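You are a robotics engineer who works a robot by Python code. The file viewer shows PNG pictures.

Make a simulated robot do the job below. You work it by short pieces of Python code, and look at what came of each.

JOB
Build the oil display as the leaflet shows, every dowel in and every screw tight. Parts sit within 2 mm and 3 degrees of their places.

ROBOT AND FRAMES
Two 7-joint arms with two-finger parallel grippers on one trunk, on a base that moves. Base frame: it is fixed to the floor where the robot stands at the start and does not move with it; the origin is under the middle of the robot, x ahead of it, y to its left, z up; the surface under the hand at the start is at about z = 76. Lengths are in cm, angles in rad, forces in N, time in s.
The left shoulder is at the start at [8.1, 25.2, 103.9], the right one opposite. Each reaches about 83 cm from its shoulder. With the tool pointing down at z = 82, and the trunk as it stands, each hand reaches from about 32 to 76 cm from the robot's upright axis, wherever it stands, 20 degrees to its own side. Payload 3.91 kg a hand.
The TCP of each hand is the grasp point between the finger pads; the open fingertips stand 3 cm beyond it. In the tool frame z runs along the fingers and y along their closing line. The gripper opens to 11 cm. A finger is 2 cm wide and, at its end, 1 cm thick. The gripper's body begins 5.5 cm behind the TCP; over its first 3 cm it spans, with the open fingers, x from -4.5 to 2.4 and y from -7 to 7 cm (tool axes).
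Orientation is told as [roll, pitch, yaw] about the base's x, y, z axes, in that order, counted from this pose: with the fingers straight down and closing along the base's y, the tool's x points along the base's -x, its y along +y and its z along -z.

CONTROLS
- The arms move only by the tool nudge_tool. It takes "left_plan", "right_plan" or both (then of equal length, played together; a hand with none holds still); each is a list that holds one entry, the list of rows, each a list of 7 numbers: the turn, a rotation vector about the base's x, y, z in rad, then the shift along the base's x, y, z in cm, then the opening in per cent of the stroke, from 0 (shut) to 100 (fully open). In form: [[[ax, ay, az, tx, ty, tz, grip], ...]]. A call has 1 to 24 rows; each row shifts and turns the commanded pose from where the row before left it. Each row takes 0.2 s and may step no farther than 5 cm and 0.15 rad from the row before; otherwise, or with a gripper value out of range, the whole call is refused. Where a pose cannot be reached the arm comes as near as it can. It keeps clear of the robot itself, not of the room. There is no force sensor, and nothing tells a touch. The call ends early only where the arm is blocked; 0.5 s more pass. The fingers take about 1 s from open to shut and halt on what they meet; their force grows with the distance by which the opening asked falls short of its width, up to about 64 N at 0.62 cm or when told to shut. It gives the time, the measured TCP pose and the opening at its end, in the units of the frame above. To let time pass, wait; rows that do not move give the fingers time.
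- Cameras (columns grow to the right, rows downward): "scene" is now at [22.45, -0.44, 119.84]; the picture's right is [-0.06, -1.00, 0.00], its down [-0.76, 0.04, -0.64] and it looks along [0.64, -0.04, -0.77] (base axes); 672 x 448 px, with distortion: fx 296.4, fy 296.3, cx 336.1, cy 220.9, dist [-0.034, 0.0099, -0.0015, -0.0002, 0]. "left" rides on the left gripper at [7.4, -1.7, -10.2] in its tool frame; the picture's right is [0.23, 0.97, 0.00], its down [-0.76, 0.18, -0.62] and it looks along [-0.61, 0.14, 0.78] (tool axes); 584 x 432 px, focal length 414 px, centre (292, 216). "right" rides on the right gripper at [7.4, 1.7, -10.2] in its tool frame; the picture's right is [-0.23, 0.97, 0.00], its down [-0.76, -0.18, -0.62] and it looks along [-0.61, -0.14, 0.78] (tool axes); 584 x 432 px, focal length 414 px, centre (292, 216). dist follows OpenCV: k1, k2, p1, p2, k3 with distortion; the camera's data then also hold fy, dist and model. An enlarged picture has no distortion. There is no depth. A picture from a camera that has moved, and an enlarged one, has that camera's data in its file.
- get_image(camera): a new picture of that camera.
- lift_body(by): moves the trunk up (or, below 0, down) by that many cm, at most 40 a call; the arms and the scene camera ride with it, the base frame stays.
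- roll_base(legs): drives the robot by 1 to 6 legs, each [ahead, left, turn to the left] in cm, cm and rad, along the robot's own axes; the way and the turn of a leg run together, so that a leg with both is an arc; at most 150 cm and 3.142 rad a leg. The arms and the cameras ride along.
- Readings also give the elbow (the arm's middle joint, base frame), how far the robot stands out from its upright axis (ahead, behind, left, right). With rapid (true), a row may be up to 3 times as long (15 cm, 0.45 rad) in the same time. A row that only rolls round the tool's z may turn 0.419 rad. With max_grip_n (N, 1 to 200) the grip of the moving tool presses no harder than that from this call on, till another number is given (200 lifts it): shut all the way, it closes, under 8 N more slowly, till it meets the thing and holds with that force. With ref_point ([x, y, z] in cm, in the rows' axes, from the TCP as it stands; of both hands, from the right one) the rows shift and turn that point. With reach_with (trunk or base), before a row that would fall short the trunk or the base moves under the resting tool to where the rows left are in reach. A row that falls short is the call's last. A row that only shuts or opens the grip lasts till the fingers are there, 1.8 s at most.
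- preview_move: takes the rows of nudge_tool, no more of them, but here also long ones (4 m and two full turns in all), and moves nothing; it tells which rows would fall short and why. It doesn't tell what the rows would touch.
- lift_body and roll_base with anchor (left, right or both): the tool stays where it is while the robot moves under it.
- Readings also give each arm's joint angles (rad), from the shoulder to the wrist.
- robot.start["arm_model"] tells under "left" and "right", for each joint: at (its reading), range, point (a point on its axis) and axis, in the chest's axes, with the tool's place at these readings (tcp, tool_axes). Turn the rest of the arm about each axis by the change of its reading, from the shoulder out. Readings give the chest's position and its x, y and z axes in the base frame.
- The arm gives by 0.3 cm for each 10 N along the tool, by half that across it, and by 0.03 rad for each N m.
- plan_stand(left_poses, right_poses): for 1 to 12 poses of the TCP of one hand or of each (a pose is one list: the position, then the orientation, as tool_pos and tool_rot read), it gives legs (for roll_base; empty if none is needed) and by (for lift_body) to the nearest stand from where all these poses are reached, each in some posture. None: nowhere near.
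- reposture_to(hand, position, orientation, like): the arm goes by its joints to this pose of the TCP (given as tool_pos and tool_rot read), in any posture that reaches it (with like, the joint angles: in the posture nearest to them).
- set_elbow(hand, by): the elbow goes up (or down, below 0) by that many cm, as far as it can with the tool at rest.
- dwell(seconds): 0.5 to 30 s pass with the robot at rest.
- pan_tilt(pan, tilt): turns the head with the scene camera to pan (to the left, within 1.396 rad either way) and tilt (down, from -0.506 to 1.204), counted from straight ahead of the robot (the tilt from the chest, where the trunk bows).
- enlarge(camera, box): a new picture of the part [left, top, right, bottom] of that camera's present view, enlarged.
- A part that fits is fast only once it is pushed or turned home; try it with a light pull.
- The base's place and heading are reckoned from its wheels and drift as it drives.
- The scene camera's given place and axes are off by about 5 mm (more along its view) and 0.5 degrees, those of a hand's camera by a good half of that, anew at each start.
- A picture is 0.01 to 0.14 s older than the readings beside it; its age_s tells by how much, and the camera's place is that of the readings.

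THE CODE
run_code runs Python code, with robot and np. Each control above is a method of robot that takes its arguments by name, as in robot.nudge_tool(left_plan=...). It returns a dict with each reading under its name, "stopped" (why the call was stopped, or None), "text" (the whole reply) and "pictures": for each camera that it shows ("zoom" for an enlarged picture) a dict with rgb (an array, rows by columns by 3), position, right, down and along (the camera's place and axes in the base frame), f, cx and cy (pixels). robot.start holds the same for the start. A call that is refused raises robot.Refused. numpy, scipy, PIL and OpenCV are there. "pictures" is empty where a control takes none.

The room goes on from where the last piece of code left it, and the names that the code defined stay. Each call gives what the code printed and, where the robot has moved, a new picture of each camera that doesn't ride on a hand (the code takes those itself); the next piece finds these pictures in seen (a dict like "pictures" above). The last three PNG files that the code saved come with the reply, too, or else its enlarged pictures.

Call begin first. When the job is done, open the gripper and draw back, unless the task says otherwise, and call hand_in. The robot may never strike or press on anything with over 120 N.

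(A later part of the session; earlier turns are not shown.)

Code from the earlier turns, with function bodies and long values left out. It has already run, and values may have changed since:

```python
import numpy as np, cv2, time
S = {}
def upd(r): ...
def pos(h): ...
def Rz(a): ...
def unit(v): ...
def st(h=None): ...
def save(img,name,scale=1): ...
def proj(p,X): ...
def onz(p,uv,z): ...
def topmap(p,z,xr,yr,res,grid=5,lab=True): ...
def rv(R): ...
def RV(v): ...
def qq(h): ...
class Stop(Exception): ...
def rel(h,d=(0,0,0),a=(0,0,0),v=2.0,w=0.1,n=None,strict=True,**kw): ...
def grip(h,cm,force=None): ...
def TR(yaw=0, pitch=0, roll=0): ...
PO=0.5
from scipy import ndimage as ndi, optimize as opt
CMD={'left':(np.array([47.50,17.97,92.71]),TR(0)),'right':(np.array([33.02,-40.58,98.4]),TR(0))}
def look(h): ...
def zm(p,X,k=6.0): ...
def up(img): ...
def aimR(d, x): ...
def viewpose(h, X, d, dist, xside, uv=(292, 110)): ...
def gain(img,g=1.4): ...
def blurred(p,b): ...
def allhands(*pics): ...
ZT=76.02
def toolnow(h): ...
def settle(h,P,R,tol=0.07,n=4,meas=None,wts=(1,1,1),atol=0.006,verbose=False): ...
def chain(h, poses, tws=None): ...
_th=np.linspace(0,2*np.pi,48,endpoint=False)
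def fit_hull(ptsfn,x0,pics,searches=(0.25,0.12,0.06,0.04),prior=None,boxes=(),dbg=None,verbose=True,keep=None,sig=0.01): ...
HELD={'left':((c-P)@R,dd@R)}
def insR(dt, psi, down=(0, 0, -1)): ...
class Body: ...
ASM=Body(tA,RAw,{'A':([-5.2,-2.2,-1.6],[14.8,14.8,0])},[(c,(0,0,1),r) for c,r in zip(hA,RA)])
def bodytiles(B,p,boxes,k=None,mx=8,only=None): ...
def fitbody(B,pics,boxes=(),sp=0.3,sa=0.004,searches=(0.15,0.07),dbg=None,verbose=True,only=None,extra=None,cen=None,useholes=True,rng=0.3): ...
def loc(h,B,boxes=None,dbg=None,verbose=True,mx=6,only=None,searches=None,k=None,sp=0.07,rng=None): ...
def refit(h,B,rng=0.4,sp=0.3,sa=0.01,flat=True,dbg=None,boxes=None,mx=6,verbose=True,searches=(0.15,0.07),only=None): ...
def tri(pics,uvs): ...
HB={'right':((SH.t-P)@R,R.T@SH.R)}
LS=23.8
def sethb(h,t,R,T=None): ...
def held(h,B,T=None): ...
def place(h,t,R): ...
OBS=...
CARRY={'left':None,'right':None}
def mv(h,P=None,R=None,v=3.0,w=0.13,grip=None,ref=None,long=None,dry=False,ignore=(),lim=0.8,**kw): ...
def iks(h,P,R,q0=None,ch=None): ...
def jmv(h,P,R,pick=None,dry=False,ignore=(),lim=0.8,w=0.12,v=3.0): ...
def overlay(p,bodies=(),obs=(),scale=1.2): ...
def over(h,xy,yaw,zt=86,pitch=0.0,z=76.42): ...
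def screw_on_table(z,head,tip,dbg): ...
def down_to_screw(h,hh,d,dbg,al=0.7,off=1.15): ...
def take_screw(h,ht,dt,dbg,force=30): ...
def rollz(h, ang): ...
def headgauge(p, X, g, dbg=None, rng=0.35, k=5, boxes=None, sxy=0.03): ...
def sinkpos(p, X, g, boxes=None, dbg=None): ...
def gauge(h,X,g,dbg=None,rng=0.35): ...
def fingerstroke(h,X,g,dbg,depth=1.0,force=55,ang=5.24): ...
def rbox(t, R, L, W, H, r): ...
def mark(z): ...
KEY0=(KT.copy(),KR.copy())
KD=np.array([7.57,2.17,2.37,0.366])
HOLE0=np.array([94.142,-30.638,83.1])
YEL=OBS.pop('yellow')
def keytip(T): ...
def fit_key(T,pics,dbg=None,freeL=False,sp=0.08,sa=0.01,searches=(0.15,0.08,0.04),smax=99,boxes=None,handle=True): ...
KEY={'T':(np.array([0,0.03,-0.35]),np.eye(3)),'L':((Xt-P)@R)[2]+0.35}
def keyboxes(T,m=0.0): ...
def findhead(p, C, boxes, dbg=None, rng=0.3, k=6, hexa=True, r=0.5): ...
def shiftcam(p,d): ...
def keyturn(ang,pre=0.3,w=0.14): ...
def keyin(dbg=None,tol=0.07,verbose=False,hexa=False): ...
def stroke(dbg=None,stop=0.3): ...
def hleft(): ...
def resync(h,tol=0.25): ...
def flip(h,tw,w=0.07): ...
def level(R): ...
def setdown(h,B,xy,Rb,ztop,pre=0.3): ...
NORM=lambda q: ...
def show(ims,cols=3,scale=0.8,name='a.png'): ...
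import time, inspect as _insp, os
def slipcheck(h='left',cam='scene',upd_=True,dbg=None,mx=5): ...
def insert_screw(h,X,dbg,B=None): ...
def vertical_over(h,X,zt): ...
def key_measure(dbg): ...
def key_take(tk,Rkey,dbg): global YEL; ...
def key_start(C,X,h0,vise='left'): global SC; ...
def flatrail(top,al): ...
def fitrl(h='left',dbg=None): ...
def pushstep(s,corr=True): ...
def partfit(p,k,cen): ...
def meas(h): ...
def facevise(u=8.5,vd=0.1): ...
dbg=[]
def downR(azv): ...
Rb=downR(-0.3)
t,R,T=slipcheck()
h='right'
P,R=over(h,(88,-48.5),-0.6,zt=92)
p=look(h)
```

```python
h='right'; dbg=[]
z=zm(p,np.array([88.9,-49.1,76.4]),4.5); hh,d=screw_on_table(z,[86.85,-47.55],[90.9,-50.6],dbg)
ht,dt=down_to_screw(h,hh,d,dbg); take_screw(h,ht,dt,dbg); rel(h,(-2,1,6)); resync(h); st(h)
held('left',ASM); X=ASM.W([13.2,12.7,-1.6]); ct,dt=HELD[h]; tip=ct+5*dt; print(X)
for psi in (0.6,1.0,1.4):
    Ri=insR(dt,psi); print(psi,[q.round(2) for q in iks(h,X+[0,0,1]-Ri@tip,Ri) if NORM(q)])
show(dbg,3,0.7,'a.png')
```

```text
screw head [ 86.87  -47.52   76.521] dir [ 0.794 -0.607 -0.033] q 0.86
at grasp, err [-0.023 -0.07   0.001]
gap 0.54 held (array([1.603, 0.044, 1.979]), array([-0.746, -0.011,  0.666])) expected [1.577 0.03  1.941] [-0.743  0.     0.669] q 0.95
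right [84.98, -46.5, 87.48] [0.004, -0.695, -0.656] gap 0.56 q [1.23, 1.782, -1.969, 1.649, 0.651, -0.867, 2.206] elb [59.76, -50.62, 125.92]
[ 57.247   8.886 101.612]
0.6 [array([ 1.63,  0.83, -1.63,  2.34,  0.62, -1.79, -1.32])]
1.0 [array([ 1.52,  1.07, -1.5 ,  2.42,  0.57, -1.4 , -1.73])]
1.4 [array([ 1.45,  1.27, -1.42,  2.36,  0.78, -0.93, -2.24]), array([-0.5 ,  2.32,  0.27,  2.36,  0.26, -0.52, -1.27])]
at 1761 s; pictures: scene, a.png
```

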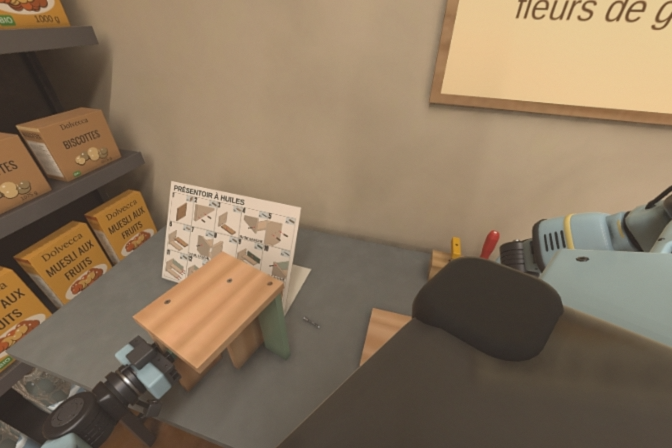

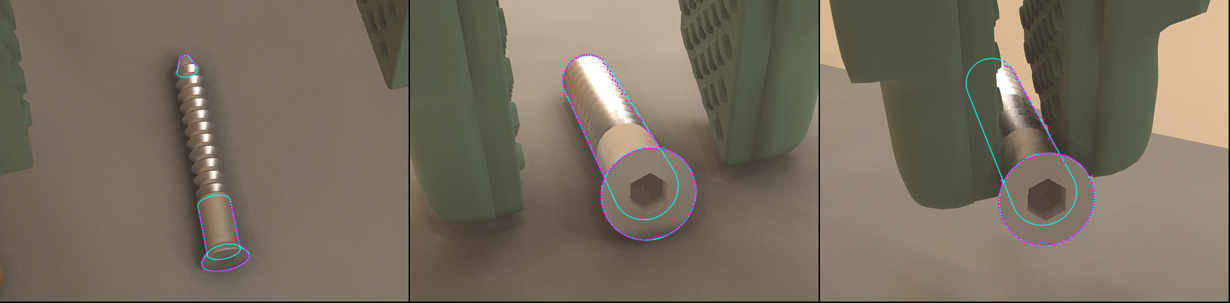

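```python
h='right'
mv(h,[76,-32,100],TR(-0.2,0.1)); mv(h,[68,-8,111],TR(1.3,0.0)); resync(h); st(h)
Ri=insR(dt,1.35)
jmv(h,X+[5,1,6]-Ri@tip,Ri,pick=lambda q:NORM(q) and q[6]<-1 and q[0]>1); resync(h)
# camera over the hole's side
mv(h,X+[-0.6,-2.6,3]-Ri@tip,Ri); resync(h); st(h)
p=refit(h,ASM,flat=False,sa=0.01); X=ASM.W([13.2,12.7,-1.6]); print(X,ASM.R[:,2],unit(X-p['position']))
z=zm(p,X,6); im=gain(z,2.0)
for c,r in ((X,0.54),(ASM.W([13.2,12.7,0]),0.25)):
    cv2.polylines(im,[np.round((proj(z,c+r*np.c_[np.cos(_th),np.sin(_th),0*_th])-PO)*16).astype(np.int32)],True,(0,255,255),1,cv2.LINE_AA,4)
show([overlay(p,[ASM]),im,gain(z,3.0)],3,0.9,'a.png')
```

```text
right [67.94, -8.02, 111.03] [0.006, -0.002, 1.305] gap 0.56 q [1.497, 1.354, -1.136, 1.983, 1.604, -1.766, 0.318] elb [66.51, -38.38, 123.84]
jmv right [ 1.41  1.27 -1.19  2.24  1.02 -1.   -2.43] -> [ 1.46  1.28 -1.24  2.24  1.02 -0.99 -2.43]
right [56.03, 3.63, 109.61] [0.016, 0.843, -1.768] gap 0.56 q [1.363, 1.333, -1.265, 2.475, 0.806, -1.03, -2.201] elb [66.38, -37.47, 121.75]
fitbody segs 4 holes 0 med 0.0009 inl 1.00 x [-0.002  0.001 -0.001  0.01   0.025  0.031] sd [0.287 0.1   0.282]
[ 57.263   8.927 101.653] [ 0.005 -0.004 -1.   ] [ 0.021  0.368 -0.93 ]
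at 1774 s; pictures: scene, a.png
```

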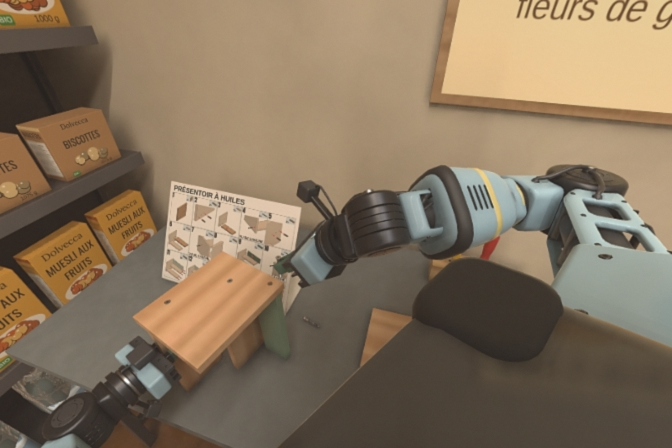

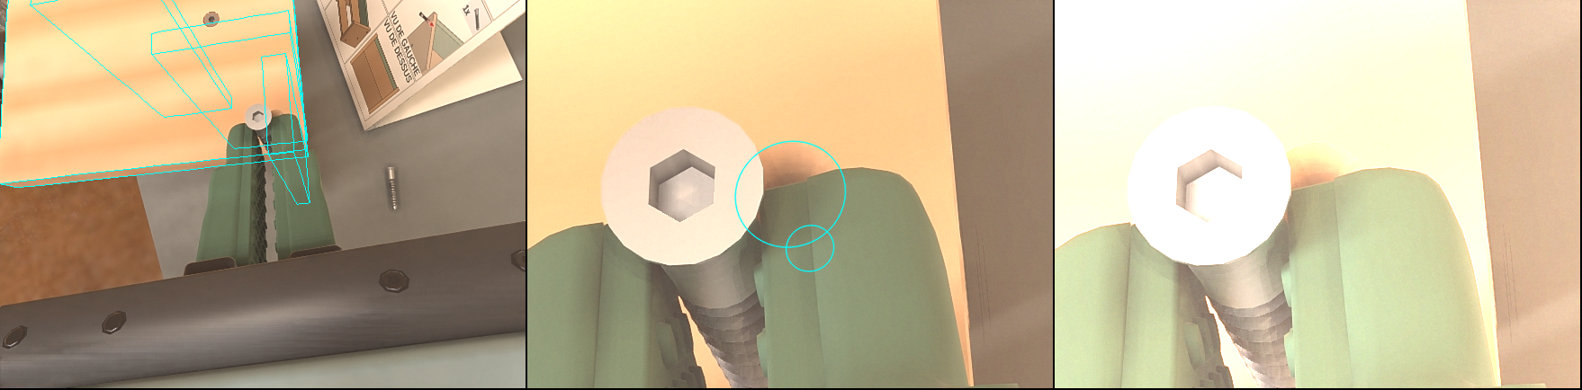

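```python
h='right'; held('left',ASM); ASM.R=level(ASM.R); ASM.t[2]=ZT+LS; X=ASM.W([13.2,12.7,-1.6])
mv(h,X+[0,0,2]-Ri@tip,Ri); resync(h); st(h)
dbg=[]; dep,g=insert_screw(h,X,dbg); show(dbg,2,0.9,'a.png')
```

```text
resync right [-0.116 -0.017 -0.352] [-0.    -0.     0.001]
right [56.61, 6.36, 108.09] [0.017, 0.841, -1.768] gap 0.56 q [1.344, 1.241, -1.281, 2.382, 0.764, -1.028, -2.208] elb [66.97, -34.97, 120.35]
  peg err [ 0.112  0.005 -1.343] tilt [-0.001  0.001] q 1.00 nh 0 [0.    0.001 0.016]
  peg err [-0.118  0.035 -0.264] tilt [-0.002  0.001] q 1.00 nh 0 [0.007 0.021 0.024]
  peg err [-0.022  0.107 -0.026] tilt [-0.001  0.   ] q 1.00 nh 0 [-0.001 -0.005  0.024]
  peg err [-0.006 -0.025  0.008] tilt [-0.001 -0.   ] q 1.00 nh 0 [0.001 0.003 0.029]
  depth 0.05 give [0.003 0.033 0.155]
  depth 0.30 give [-0.017  0.038  0.248]
at 1779 s; pictures: scene, a.png
```

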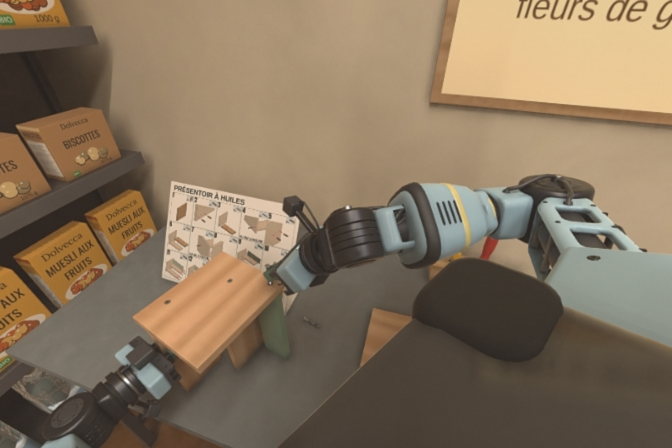

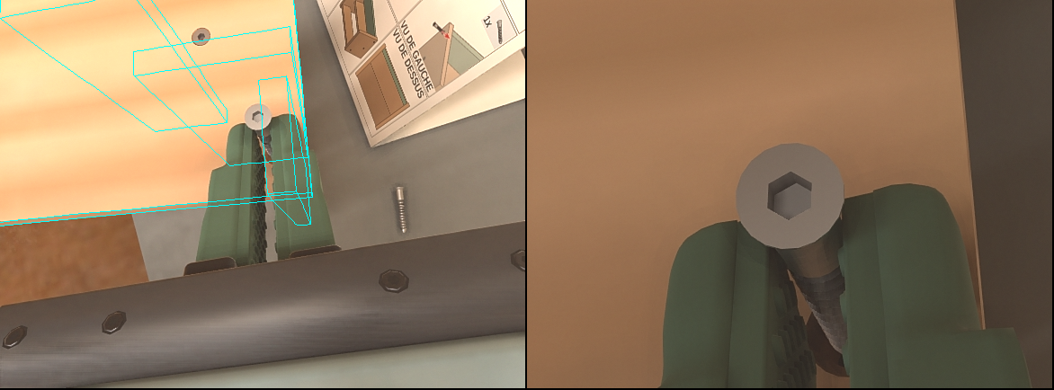

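```python
ps=look('scene'); dbg=[zm(ps,X+[0,0,1.5],6)['rgb']]
P,R=toolnow(h); off=P-CMD[h][0]
for k in range(3):
    rel(h,(0,0,-0.3),v=0.15); P,R=toolnow(h); g=P-CMD[h][0]-off; print('depth %.2f'%(X[2]-(P+R@tip)[2]),g)
    if g[2]>0.25: break
p=look(h); dbg.append(zm(p,p['tool'][0]+p['tool'][1]@ct,4)['rgb']); show(dbg,2,1,'a.png')
```

```text
depth 0.71 [-0.019  0.016 -0.12 ]
depth 1.07 [ 0.    -0.015 -0.175]
depth 1.27 [-0.002 -0.022 -0.079]
at 1781 s; pictures: scene, a.png
```

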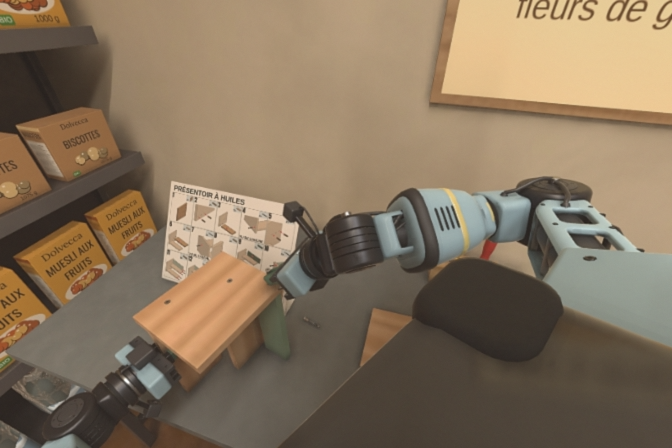

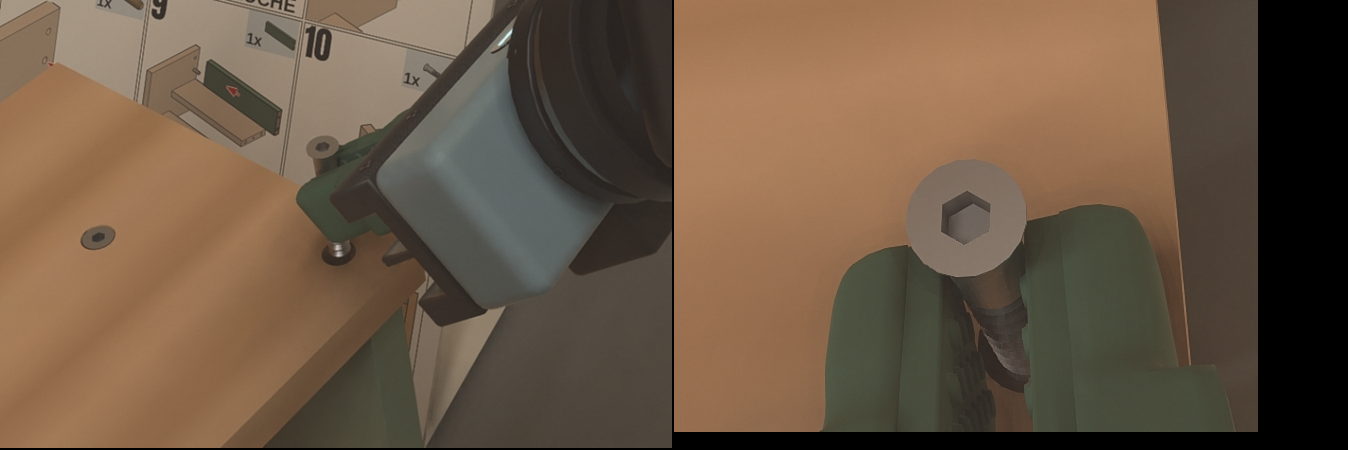

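```python
h='right'; dbg=[]
for k in range(2):
    rel(h,(0,0,-0.28),v=0.15); P,R=toolnow(h); g=P-CMD[h][0]-off; print('depth %.2f'%(X[2]-(P+R@tip)[2]),g)
grip(h,2.4); rel(h,-1.5*CMD[h][1][:,2]+[0,0,3]); resync(h)
vertical_over(h,X,X[2]+3.12+3.05+2.0); st(h)
p,X2,C,a=gauge(h,X,3.12,dbg,rng=0.5); print(X2-X)
if C[2]-X2[2]<3.45:
    g=fingerstroke(h,X,3.15,dbg); rel(h,(0,0,2.2),v=1); resync(h)
    p,X2,C,a=gauge(h,X,3.12,dbg,rng=0.4); print(X2-X); XS=X2.copy(); CS=C.copy()
show(dbg,3,0.8,'a.png')
```

```text
depth 1.64 [ 0.02  -0.039 -0.173]
depth 1.85 [ 0.101  0.005 -0.103]
  resync right [ 0.109 -0.086  0.493] [0.003 0.001 0.001]
  resync right [-0.036  0.094 -0.244] [-0.005 -0.003 -0.   ]
right [57.15, 9.01, 109.29] [0.004, -0.004, -1.776] gap 2.37 q [1.641, 0.794, -1.33, 1.784, 1.534, -1.756, -2.531] elb [66.12, -19.79, 123.0]
   head [ 0.013 -0.011  3.149] hex 36 deg q 1.00 1.18
[0.048 0.023 0.   ]
   head [ 0.012 -0.008  3.168] hex 36 deg q 1.00 1.20
   head [ 0.012 -0.008  3.153] hex 36 deg q 1.00 1.20
   head [ 0.01  -0.007  3.178] hex 38 deg q 1.00 1.21
   head [ 0.004 -0.006  3.174] hex 36 deg q 1.00 1.21
stroke from 3.17: gap 0.8 give [ 0.013 -0.082 -0.003]
   head [-0.045 -0.033  2.819] hex 14 deg q 0.91 1.26
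[0.064 0.038 0.   ]
at 1802 s; pictures: scene, a.png
```

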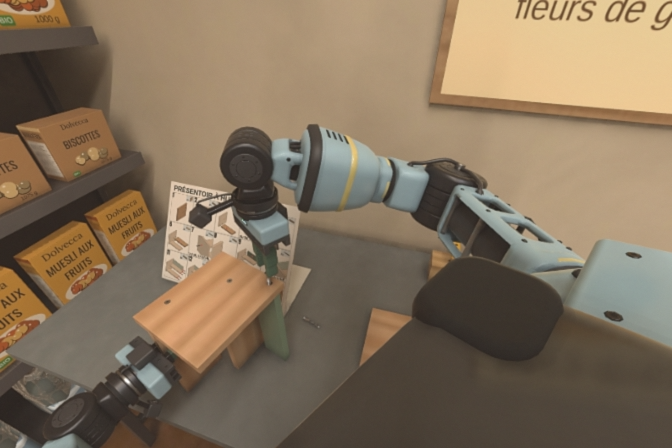

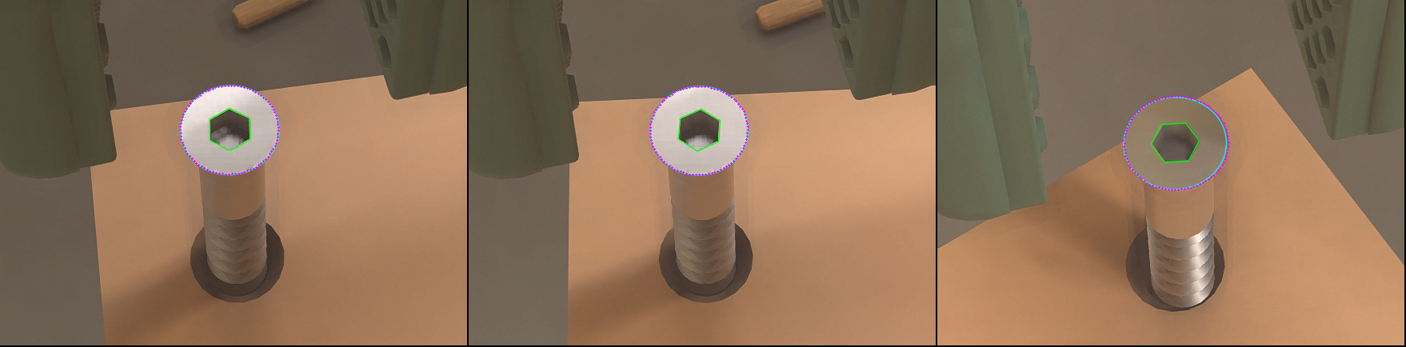

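```python
h='right'; dbg=[]
def headtri(h,X,g,dbg,steps=(0,1.6,1.6)):
    pics=[]; uvs=[]
    for s in steps:
        if s: rollz(h,s)
        p=look(h); X2,q=sinkpos(p,X,g); p=shiftcam(p,X-X2); p['cam']=h
        z=zm(p,X+[0,0,g*0.65],4.5); d_=[]
        C,a=headgauge(p,X,g,d_,rng=0.5,sxy=0.5); pics.append(p); uvs.append(proj(p,C)); dbg.append(d_[0])
    Ct=tri(pics,uvs); print(Ct); return Ct
r=headtri(h,X,3.05,dbg); print((r[0] if isinstance(r,tuple) else r)-X); show(dbg,3,0.9,'a.png')
```

```text
head [-0.137  0.05   3.05 ] hex 13 deg q 0.99 1.23
   head [-0.144  0.088  3.079] hex 14 deg q 1.00 1.23
   head [-0.18   0.099  3.048] hex 13 deg q 1.00 1.23
(array([ 57.064,   9.03 , 104.529]), [np.float64(0.1), np.float64(0.0), np.float64(0.0)])
[-0.156  0.075  3.109]
at 1804 s; pictures: scene, a.png
```

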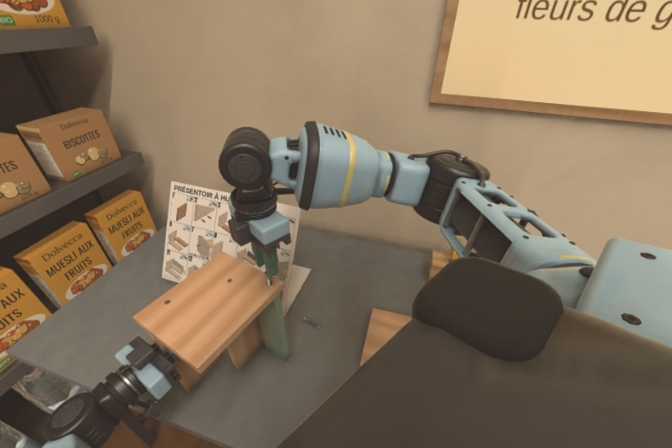

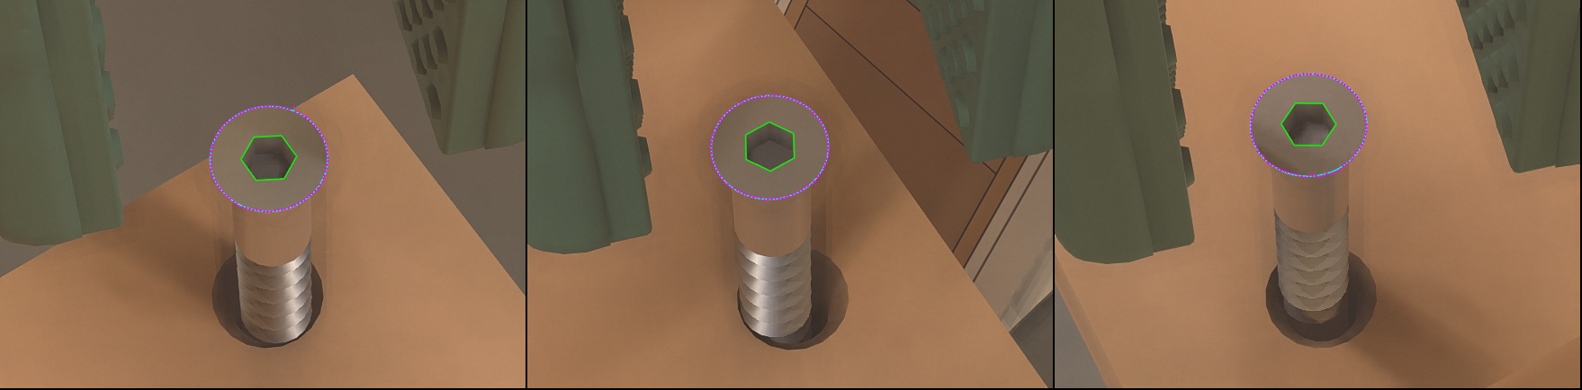

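```python
h='right'; grip(h,11); rel(h,(0,0,3))
w=ASM.R[:,1]; v=ASM.R[:,0]; Xv=ASM.W([13.2,12,6])
Pv,Rv=viewpose(h,Xv,-0.85*w-0.45*v+[0,0,-0.25],30,[0,0,-1],uv=(292,150)); print(Pv,Rv[:,2],[q.round(2) for q in iks(h,Pv,Rv) if NORM(q)])
pl=loc('left',ASM,only=['A','S1','S2'],verbose=True)
def railfit(pics,dbg=None):
    B=Body(ASM.t,ASM.R,{'R':ASM.parts['R']}); bb=allhands(*pics)+[(ASM.t,ASM.R,lo+0.03,hi-0.03) for kk,(lo,hi) in ASM.parts.items() if kk!='R']
    tl=sum([bodytiles(B,p,bb,mx=4) for p in pics],[])
    t,R=fitbody(B,tl,bb,sp=0.02,sa=(0.006,0.006,0.06),cen=ASM.W([13.2,9.4,0]),verbose=False,rng=0,searches=(0.3,0.15,0.07),dbg=dbg); print('rail shift',fitbody.x[3:]@ASM.R,'turn',fitbody.x[:3]@ASM.R,'q %.2f'%fitbody.q,'sd',fitbody.sd[:3]); B.t,B.R=t,R; return B
B=railfit([pl]); ps=loc('scene',ASM,only=['A','S1','S2']); B2=railfit([ps])
show([up(overlay(zm(pl,ASM.W([13.2,11,10]),2),[ASM])),overlay(zm(ps,ASM.W([13.2,11,10]),4),[ASM])],2,1,'a.png')
```

```text
[60.695 -6.186 99.729] [-0.256  0.686 -0.681] [array([ 0.93,  1.66, -1.23,  2.18,  1.98, -0.44, -0.72]), array([-0.19,  0.94,  0.35,  2.18,  1.52, -1.15, -0.54])]
fitbody segs 16 holes 0 med 0.0021 inl 1.00 x [-0.001  0.     0.001  0.107 -0.064 -0.018] sd [0.012 0.004 0.047]
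rail shift [-0.002  0.003 -0.   ] turn [-0.002 -0.001  0.052] q 1.00 sd [0.004 0.004 0.014]
fitbody segs 33 holes 0 med 0.0054 inl 0.89 x [ 0.009  0.005 -0.002  0.092 -0.196  0.055] sd [0.009 0.009 0.009]
rail shift [ 0.012  0.02  -0.001] turn [-0.003 -0.002  0.067] q 0.88 sd [0.001 0.001 0.001]
at 1806 s; pictures: scene, a.png
```

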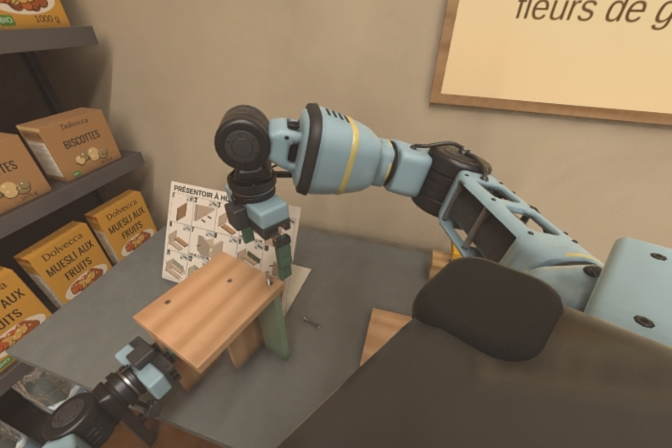

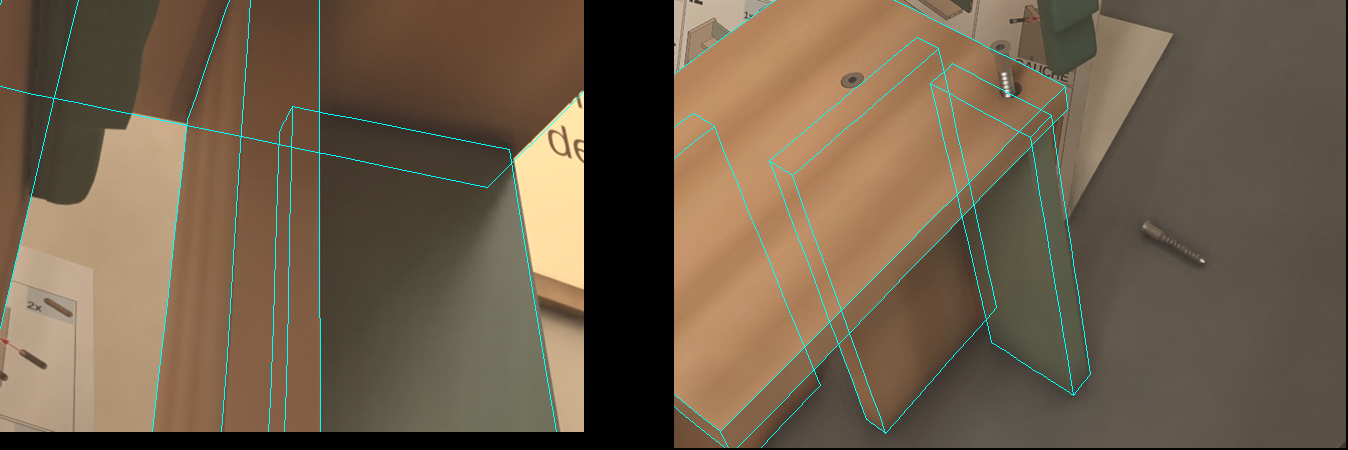

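```python
h='right'; dbg=[]; XS=X.copy(); CS=X+[-0.156,0.075,3.1]
def key_fetch(dbg,over_xy,ztop):
    h='right'; grip(h,11); resync(h)
    Rk=TR(np.arctan2(-KEY0[1][1,0],-KEY0[1][0,0]),0)
    rollz(h,qq(h)[6]-0.3); mv(h,[68,-10,max(110,CMD[h][0][2])],Rk,long=False); mv(h,[86,-26,100],Rk); resync(h)
    tk,Rkey=key_measure(dbg)
    if fit_hull.q<0.7 or abs(tk[2]-89.65)>0.25: raise Stop('key fit poor')
    key_take(tk,Rkey,[])
    mv(h,[70,-8,ztop+18],TR(1.3,0)); mv(h,np.r_[over_xy,ztop+19],TR(1.0,0)); resync(h)
    key_refit(dbg)
def key_refit(dbg,reset=True):
    h='right'
    if reset: KEY['T']=(KEY['T'][0]*[0.8,1,1],np.eye(3))
    p=look(h); P,R=p['tool']; d_=[]; pics=[zm(p,P+R@[0,0,1],1.5),zm(p,P+R@[0,0,11],6)]
    KEY['T'],_=fit_key(p['tool'],pics,dbg=d_,sp=0.1,sa=0.015,searches=(0.25,0.15,0.08,0.04))
    print('key in hand',KEY['T'][0],rv(KEY['T'][1]),'tip',keytip((np.zeros(3),np.eye(3))),'q %.2f'%fit_hull.q); dbg+=[up(i) for i in d_]
key_fetch(dbg,ASM.W([6,8,0])[:2],XS[2]); show(dbg,2,0.7,'a.png')
```

```text
resync right [ 0.01  -0.266  0.015] [-0.    -0.003 -0.001]
  resync right [ 0.289  0.272 -0.13 ] [0.006 0.002 0.005]
key top [ 93.765 -30.846  89.377] axis [ 0.019 -0.024 -1.   ] x [-0.185 -0.231 -0.303 -0.051  0.005  0.003] q 0.92
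Traceback (most recent call last):
  File "code218", line 18, in <module>
    key_fetch(dbg,ASM.W([6,8,0])[:2],XS[2]); show(dbg,2,0.7,'a.png')
    ~~~~~~~~~^^^^^^^^^^^^^^^^^^^^^^^^^^^^^^
  File "code218", line 8, in key_fetch
    if fit_hull.q<0.7 or abs(tk[2]-89.65)>0.25: raise Stop('key fit poor')
                                                ^^^^^^^^^^^^^^^^^^^^^^^^^^
Stop: key fit poor
at 1815 s; pictures: scene, 4589_zoom.png, 4593_zoom.png
```

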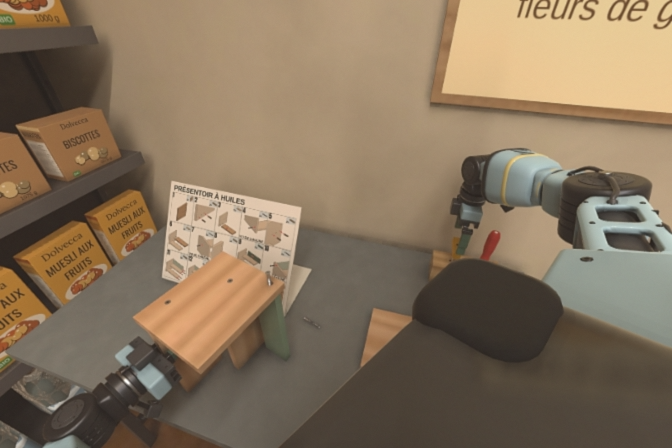

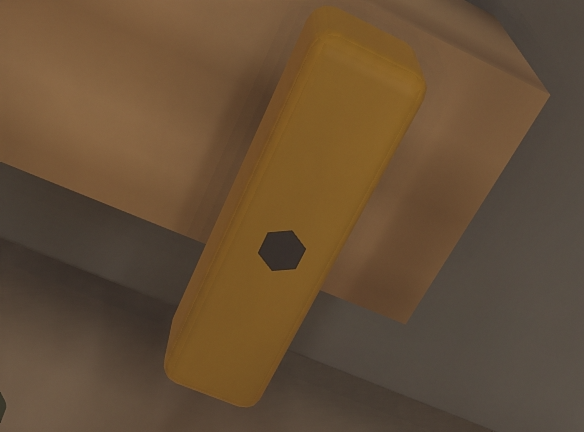

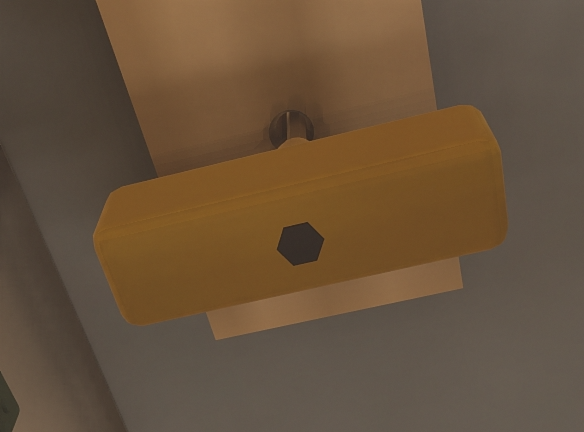

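```python
dbg=[]; tk,Rkey=key_measure(dbg); show(dbg,2,0.9,'a.png'); print(S['chest position'],pos('right'),toolnow('right')[0],CMD['right'][0])
```

```text
key top [ 93.712 -30.813  89.28 ] axis [ 0.015 -0.035 -0.999] x [-0.238 -0.199 -0.4   -0.063  0.01   0.006] q 0.90
[12.08, -17.41, 125.33] [ 93.68 -30.86  94.41] [ 93.687 -30.784  94.381] [ 93.95  -30.615  94.28 ]
at 1819 s; pictures: scene, a.png
```

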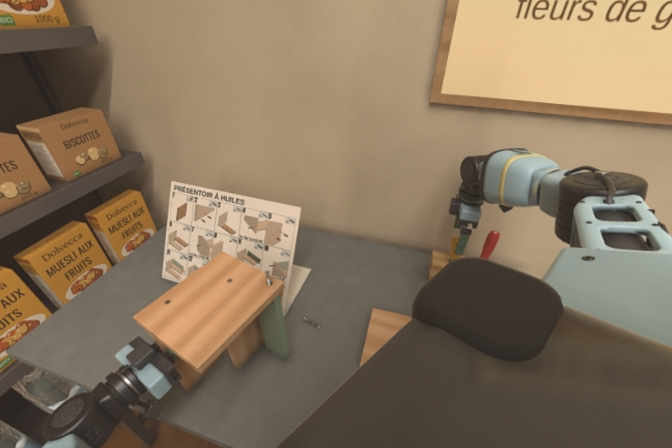

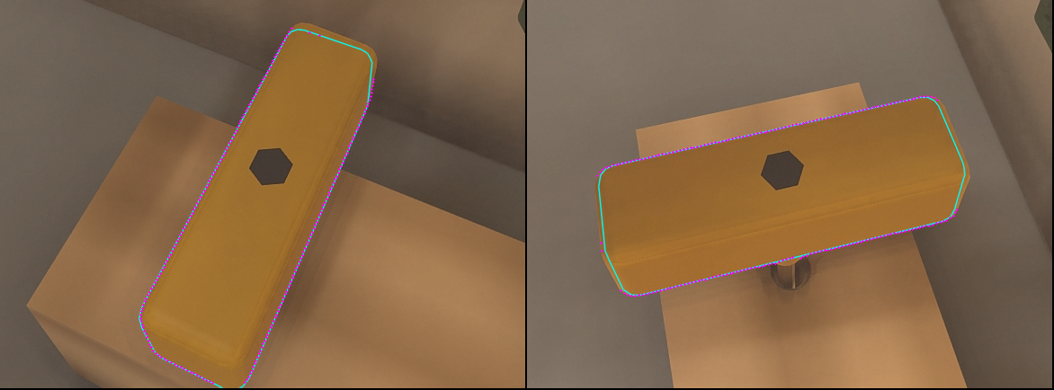

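```python
lib=open('lib38.py').read().replace("x[:3]/[0.6,0.6,0.1]","x[:3]/[0.6,0.6,0.004]").replace("t0=np.r_[HOLE0[:2],89.68]","t0=np.r_[HOLE0[:2],89.66]"); exec(lib); open('lib38.py','w').write(lib)
dbg=[]; tk,Rkey=key_measure(dbg)
if fit_hull.q>0.7:
    key_take(tk,Rkey,[]); h='right'
    mv(h,[70,-8,XS[2]+18],TR(1.3,0)); mv(h,np.r_[ASM.W([6,8,0])[:2],XS[2]+19],TR(1.0,0)); resync(h); key_refit(dbg)
show(dbg,2,0.7,'a.png')
```

```text
key top [ 93.662 -31.167  89.66 ] axis [ 0.029  0.286 -0.958] x [-0.288 -0.553 -0.     0.262 -0.007  0.013] q 0.77
Traceback (most recent call last):
  File "code220", line 5, in <module>
    key_take(tk,Rkey,[]); h='right'
    ~~~~~~~~^^^^^^^^^^^^
Stop: too near: [(-0.5, 'camera', 'red', 3)]
at 1825 s; pictures: scene, 4608_zoom.png, 4612_zoom.png
```

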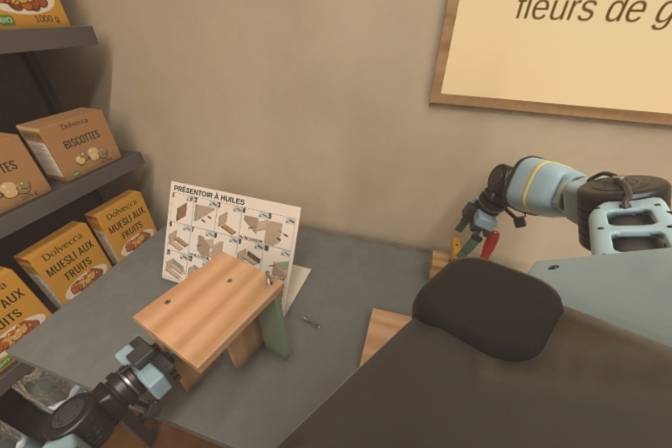

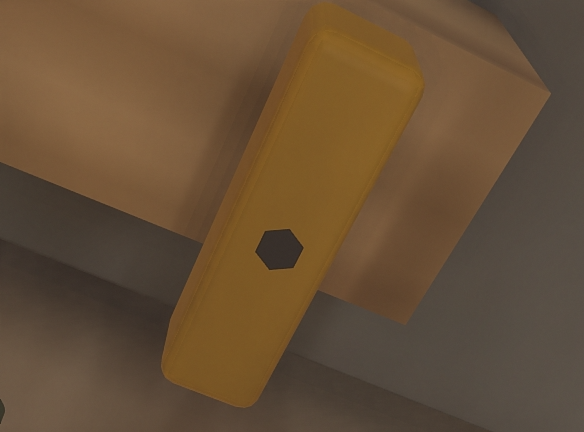

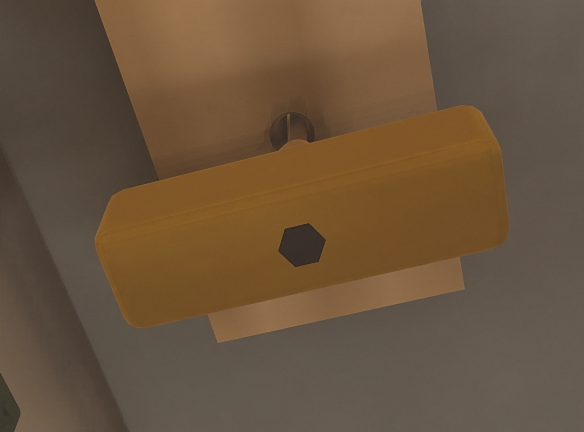

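```python
h='right'; OBS['yellow']=YEL
lib='''
def key_measure(dbg):
    h='right'; Rk=TR(np.arctan2(-KEY0[1][1,0],-KEY0[1][0,0]),0); t0=np.r_[HOLE0[:2],89.66]; pics=[]; tops=[]; uvs=[]
    for dy in (-0.9,0):
        R=Rz(dy)@Rk; mv(h,t0+[0,0,4.6],R,long=False); p=look(h); z=zm(p,t0+[0,0,-2.2],2.2); pics.append(z)
        uv=np.array(mark(z),float); uvs.append(uv); tops.append(onz(z,uv,89.66))
    top=tops[1]; d_=[]
    kb=[(top,KEY0[1],np.array([-1.2,-3.9,-0.1]),np.array([1.2,3.9,2.5])),(top,KEY0[1],np.array([-.6,-.6,2.4]),np.array([.6,.6,4.5])),((top+HOLE0)/2*[1,1,0]+[0,0,89.66],KEY0[1],np.array([-.4,-.4,2.4]),np.array([.4,.4,6.5]))]
    Hc,_,q,_=findhead(p,HOLE0,kb,d_,rng=0.3,k=5,hexa=False,r=0.54); dbg+=d_
    if q<0.6: Hc=HOLE0
    e=(top-Hc)[:2]; n=np.linalg.norm(e); lean=e/n*max(0,n-0.32)/6.56
    R0k=aimR(np.r_[-lean,-1],KEY0[1][:,0])
    F=lambda x:(top+x[:3],RV([0,0,x[3]])@R0k)
    d_=[]; xx=fit_hull(lambda x,p:[rbox(*F(x),*KD)],np.zeros(4),pics[1:],(0.25,0.12,0.06),prior=lambda x:x/[0.03,0.03,0.03,0.1],boxes=[],dbg=d_,keep=lambda X:X[:,2]>87.4,verbose=False)
    dbg+=[up(i) for i in d_]; t,R=F(xx); print('marks',tops,'tri',tri(pics,uvs)[0],'hole',Hc,'q %.2f'%q); print('key top',t,'axis',R[:,2],'x',xx,'q %.2f'%fit_hull.q); return t,R
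'''
exec(lib); open('lib38.py','w').write(lib)
rel(h,(0,0,2)); dbg=[]; tk,Rkey=key_measure(dbg); show(dbg,2,0.9,'a.png')
```

```text
marks [array([ 93.64 , -30.927,  89.66 ]), array([ 96.213, -31.333,  89.66 ])] tri [ 97.135 -29.282  83.909] hole [ 93.974 -30.708  83.1  ] q 1.00
key top [ 96.253 -31.184  89.733] axis [-0.288  0.047 -0.956] x [0.04  0.149 0.073 0.111] q 0.51
at 1829 s; pictures: scene, a.png
```

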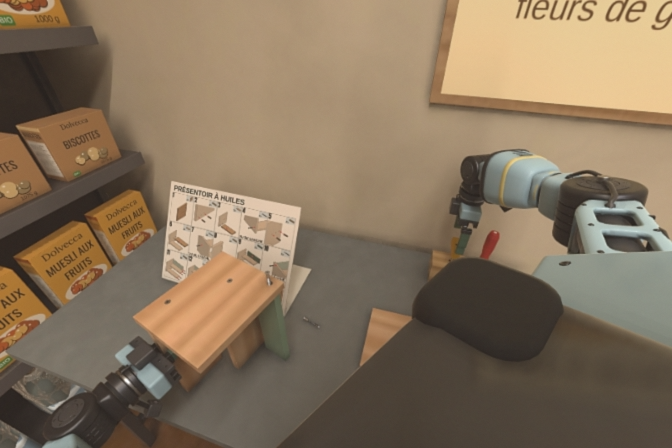

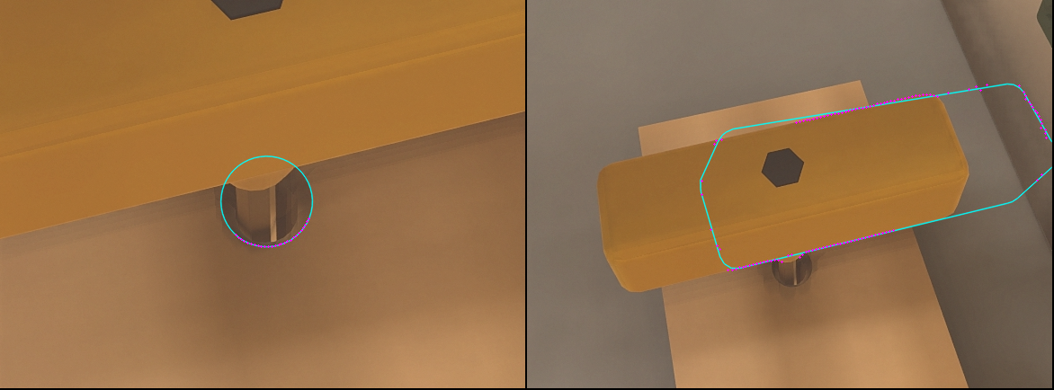

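```python
lib2='''
def mark(z,X=None):
    X=np.r_[HOLE0[:2],89.66] if X is None else X
    im=blurred(z,1.3); m=(im[...,0]-im[...,2])/(im[...,0]+5)<0.42; lab,n=ndi.label(m); u0=proj(z,X); s=z['f']/((X-z['position'])@z['along']); best=None
    for k in range(1,n+1):
        yy,xx=np.nonzero(lab==k); A=len(yy)/s**2
        if 0.3<A<0.9:
            c=np.array([xx.mean(),yy.mean()])+PO; d=np.linalg.norm(c-u0)/s
            if d<1.3 and (best is None or d<best[0]): best=(d,c)
    if best is None: raise Stop('no mark')
    return best[1]
'''
exec(lib2); open('lib40.py','w').write(lib2)
dbg=[]; tk,Rkey=key_measure(dbg); show(dbg,2,0.9,'a.png')
```

```text
marks [array([ 93.674, -30.964,  89.66 ]), array([ 93.694, -30.901,  89.66 ])] tri [ 93.668 -30.954  89.72 ] hole [ 93.956 -30.605  83.1  ] q 1.00
key top [ 93.711 -30.872  89.607] axis [ 0.007  0.009 -1.   ] x [ 0.017  0.028 -0.053  0.013] q 0.97
at 1833 s; pictures: scene, a.png
```

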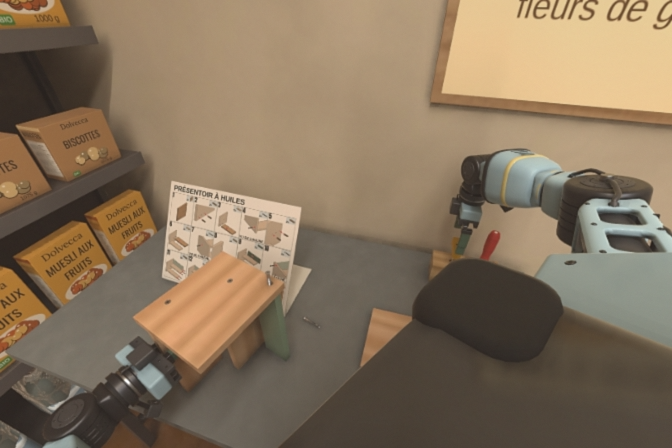

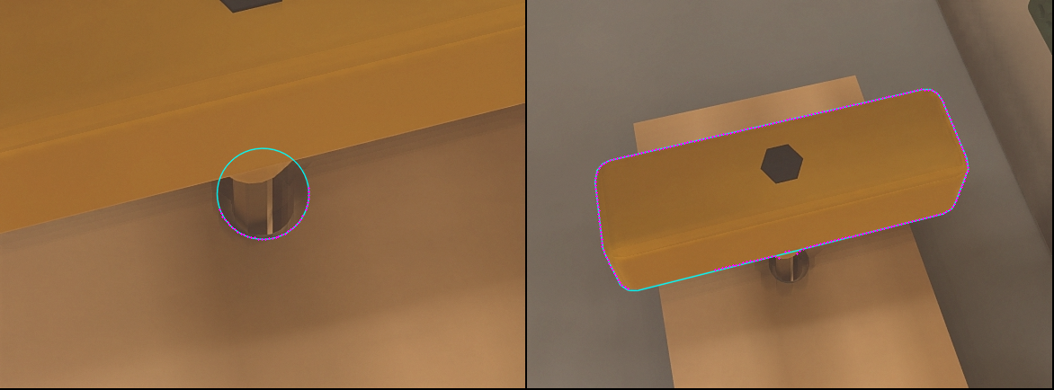

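```python
h='right'; dbg=[]
key_take(tk,aimR([0.02,0.012,-1],Rkey[:,0]),[])
mv(h,[70,-8,XS[2]+18],TR(1.3,0)); mv(h,np.r_[ASM.W([7,9,0])[:2],XS[2]+19],TR(1.0,0)); resync(h); key_refit(dbg); st(h)
show(dbg,2,0.8,'a.png')
```

```text
(array([ 0.016,  0.004, -0.095]), array([-0.001, -0.   , -0.005]))
gap 7.5
  resync right [-0.268 -0.253  0.257] [-0.004 -0.001  0.003]
key in hand [ 0.048  0.042 -0.148] [-0.004 -0.01   0.013] tip [-0.089  0.096 12.851] q 0.96
  resync right [-0.245  0.124 -0.043] [-0.003 -0.001 -0.005]
key in hand [ 0.042  0.042 -0.154] [-0.005 -0.011  0.011] tip [-0.096  0.103 12.845] q 0.96
right [52.11, 14.39, 120.57] [-0.003, 0.004, 0.995] gap 7.5 q [1.962, 0.567, -1.445, 1.576, 1.759, -1.81, 1.047] elb [63.23, -13.57, 131.56]
at 1846 s; pictures: scene, a.png
```

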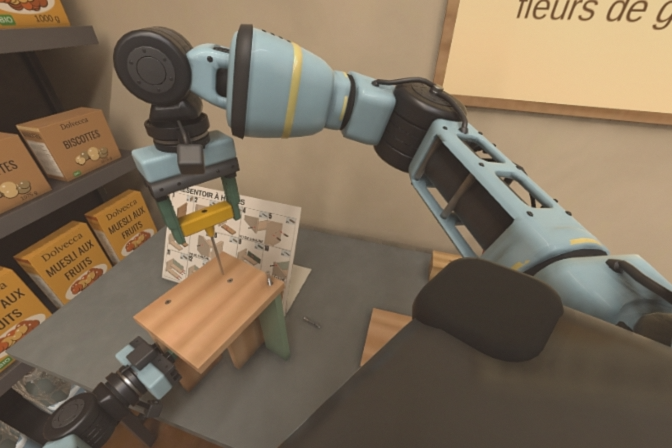

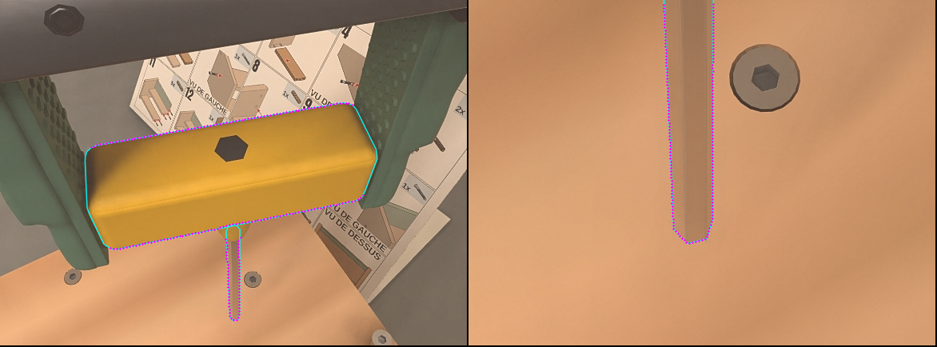

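```python
h='right'; dbg=[]
def railyaw():
    ps=loc('scene',ASM,only=['A','S1','S2'],verbose=False,mx=4,boxes=keyboxes(toolnow('right'))); railfit([ps]); return (fitbody.x[:3]@ASM.R)[2]
key_start(CS,XS,3.10); m=keyin(dbg,hexa=True); railyaw()
for k in range(4):
    keyturn(0.35 if k<2 else 0.8); y=railyaw()
    if y>0.1: break
show(dbg,3,0.8,'a.png')
```

```text
resync right [ 0.336  0.021 -0.109] [-0.003 -0.003  0.   ]
  seat: depth 0.27 side 0.01 da -0.08 servo 2 give [ 0.068 -0.14   0.276]
rail shift [ 0.014  0.023 -0.001] turn [-0.003 -0.002  0.057] q 0.88 sd [0.001 0.001 0.001]
  turned   20 head 3.04 twist 0.002 -0.001 give [ 0.047 -0.109  0.226] q7 -2.16
rail shift [ 0.014  0.02  -0.001] turn [-0.002 -0.003  0.07 ] q 0.89 sd [0.001 0.001 0.001]
  turned   40 head 3.07 twist 0.006 -0.001 give [ 0.05  -0.119  0.353] q7 -1.81
rail shift [ 0.015  0.022 -0.001] turn [-0.    -0.003  0.072] q 0.88 sd [0.001 0.001 0.001]
  turned   86 head 3.05 twist 0.007 -0.001 give [-0.037 -0.081  0.317] q7 -1.01
rail shift [ 0.017  0.023 -0.001] turn [-0.001 -0.003  0.072] q 0.88 sd [0.001 0.001 0.001]
  turned  132 head 2.97 twist 0.008 -0.003 give [-0.054 -0.054  0.26 ] q7 -0.22
rail shift [ 0.017  0.023 -0.001] turn [-0.001 -0.003  0.072] q 0.90 sd [0.001 0.001 0.001]
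at 1859 s; pictures: scene, a.png
```

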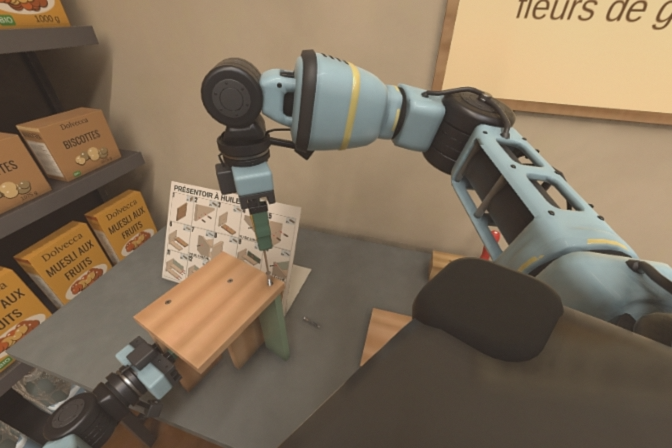

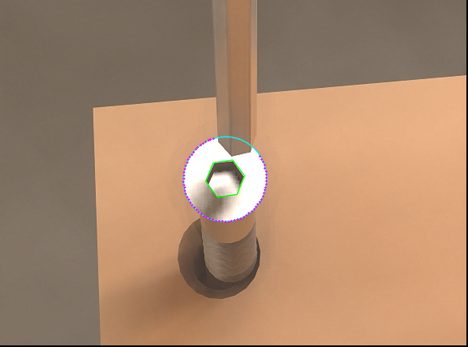

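```python
dbg=[]; keyturn(2.85-qq(h)[6]); y=railyaw(); t0=time.time()
while hleft()>0.33 and time.time()-t0<100 and y<0.1: stroke(dbg); y=railyaw()
print(hleft()); show(dbg[-3:],3,0.8,'a.png')
```

```text
turned  308 head 2.86 twist 0.009 -0.002 give [-0.075  0.026  0.336] q7 2.82
rail shift [ 0.011  0.017 -0.001] turn [ 0.    -0.002  0.07 ] q 0.88 sd [0.001 0.001 0.001]
  seat: depth 0.27 side 0.00 da 0.00 servo 0 give [-0.049  0.037  0.276]
  turned  609 head 2.60 twist 0.013 -0.002 give [-0.07 -0.    0.26] q7 2.81
rail shift [0.016 0.02  0.   ] turn [-0.001 -0.001  0.069] q 0.89 sd [0.001 0.001 0.001]
  seat: depth 0.26 side 0.01 da 0.00 servo 0 give [-0.016  0.029  0.291]
  turned  910 head 2.33 twist 0.018 -0.005 give [-0.113  0.024  0.242] q7 2.80
rail shift [0.016 0.02  0.   ] turn [-0.    -0.001  0.07 ] q 0.90 sd [0.001 0.001 0.001]
2.341286009867898
at 1895 s; pictures: scene, a.png
```

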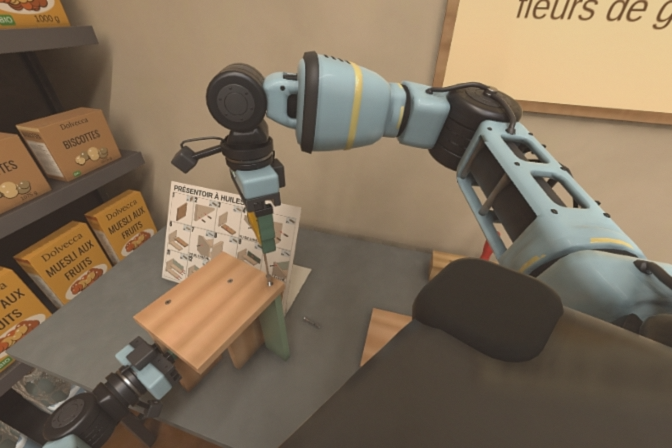

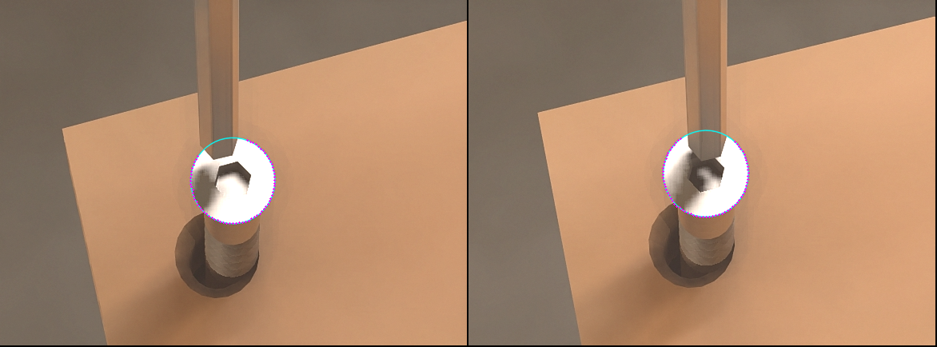

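```python
dbg=[]; t0=time.time()
while hleft()>1.63 and time.time()-t0<120: stroke(dbg,stop=1.55)
railyaw(); print(hleft()); show(dbg[-3:],3,0.8,'a.png')
```

```text
seat: depth 0.25 side 0.01 da 0.00 servo 1 give [-0.091 -0.086  0.296]
  turned 1214 head 2.08 twist 0.021 -0.004 give [-0.064 -0.142  0.254] q7 2.81
  seat: depth 0.19 side 0.03 da 0.00 servo 1 give [0.083 0.016 0.361]
  turned 1517 head 1.91 twist 0.021 -0.004 give [-0.037  0.044  0.274] q7 2.81
  seat: depth 0.07 side 0.11 da 0.00 servo 0 give [-0.023 -0.044  0.481]
  seat: depth 0.29 side 0.00 da 0.01 servo 1 give [0.116 0.01  0.262]
  turned 1819 head 1.62 twist 0.024 -0.005 give [-0.003 -0.046  0.246] q7 2.80
rail shift [ 0.015  0.02  -0.002] turn [-0.    -0.002  0.071] q 0.90 sd [0.001 0.001 0.001]
1.5838612127964353
at 1947 s; pictures: scene, a.png
```

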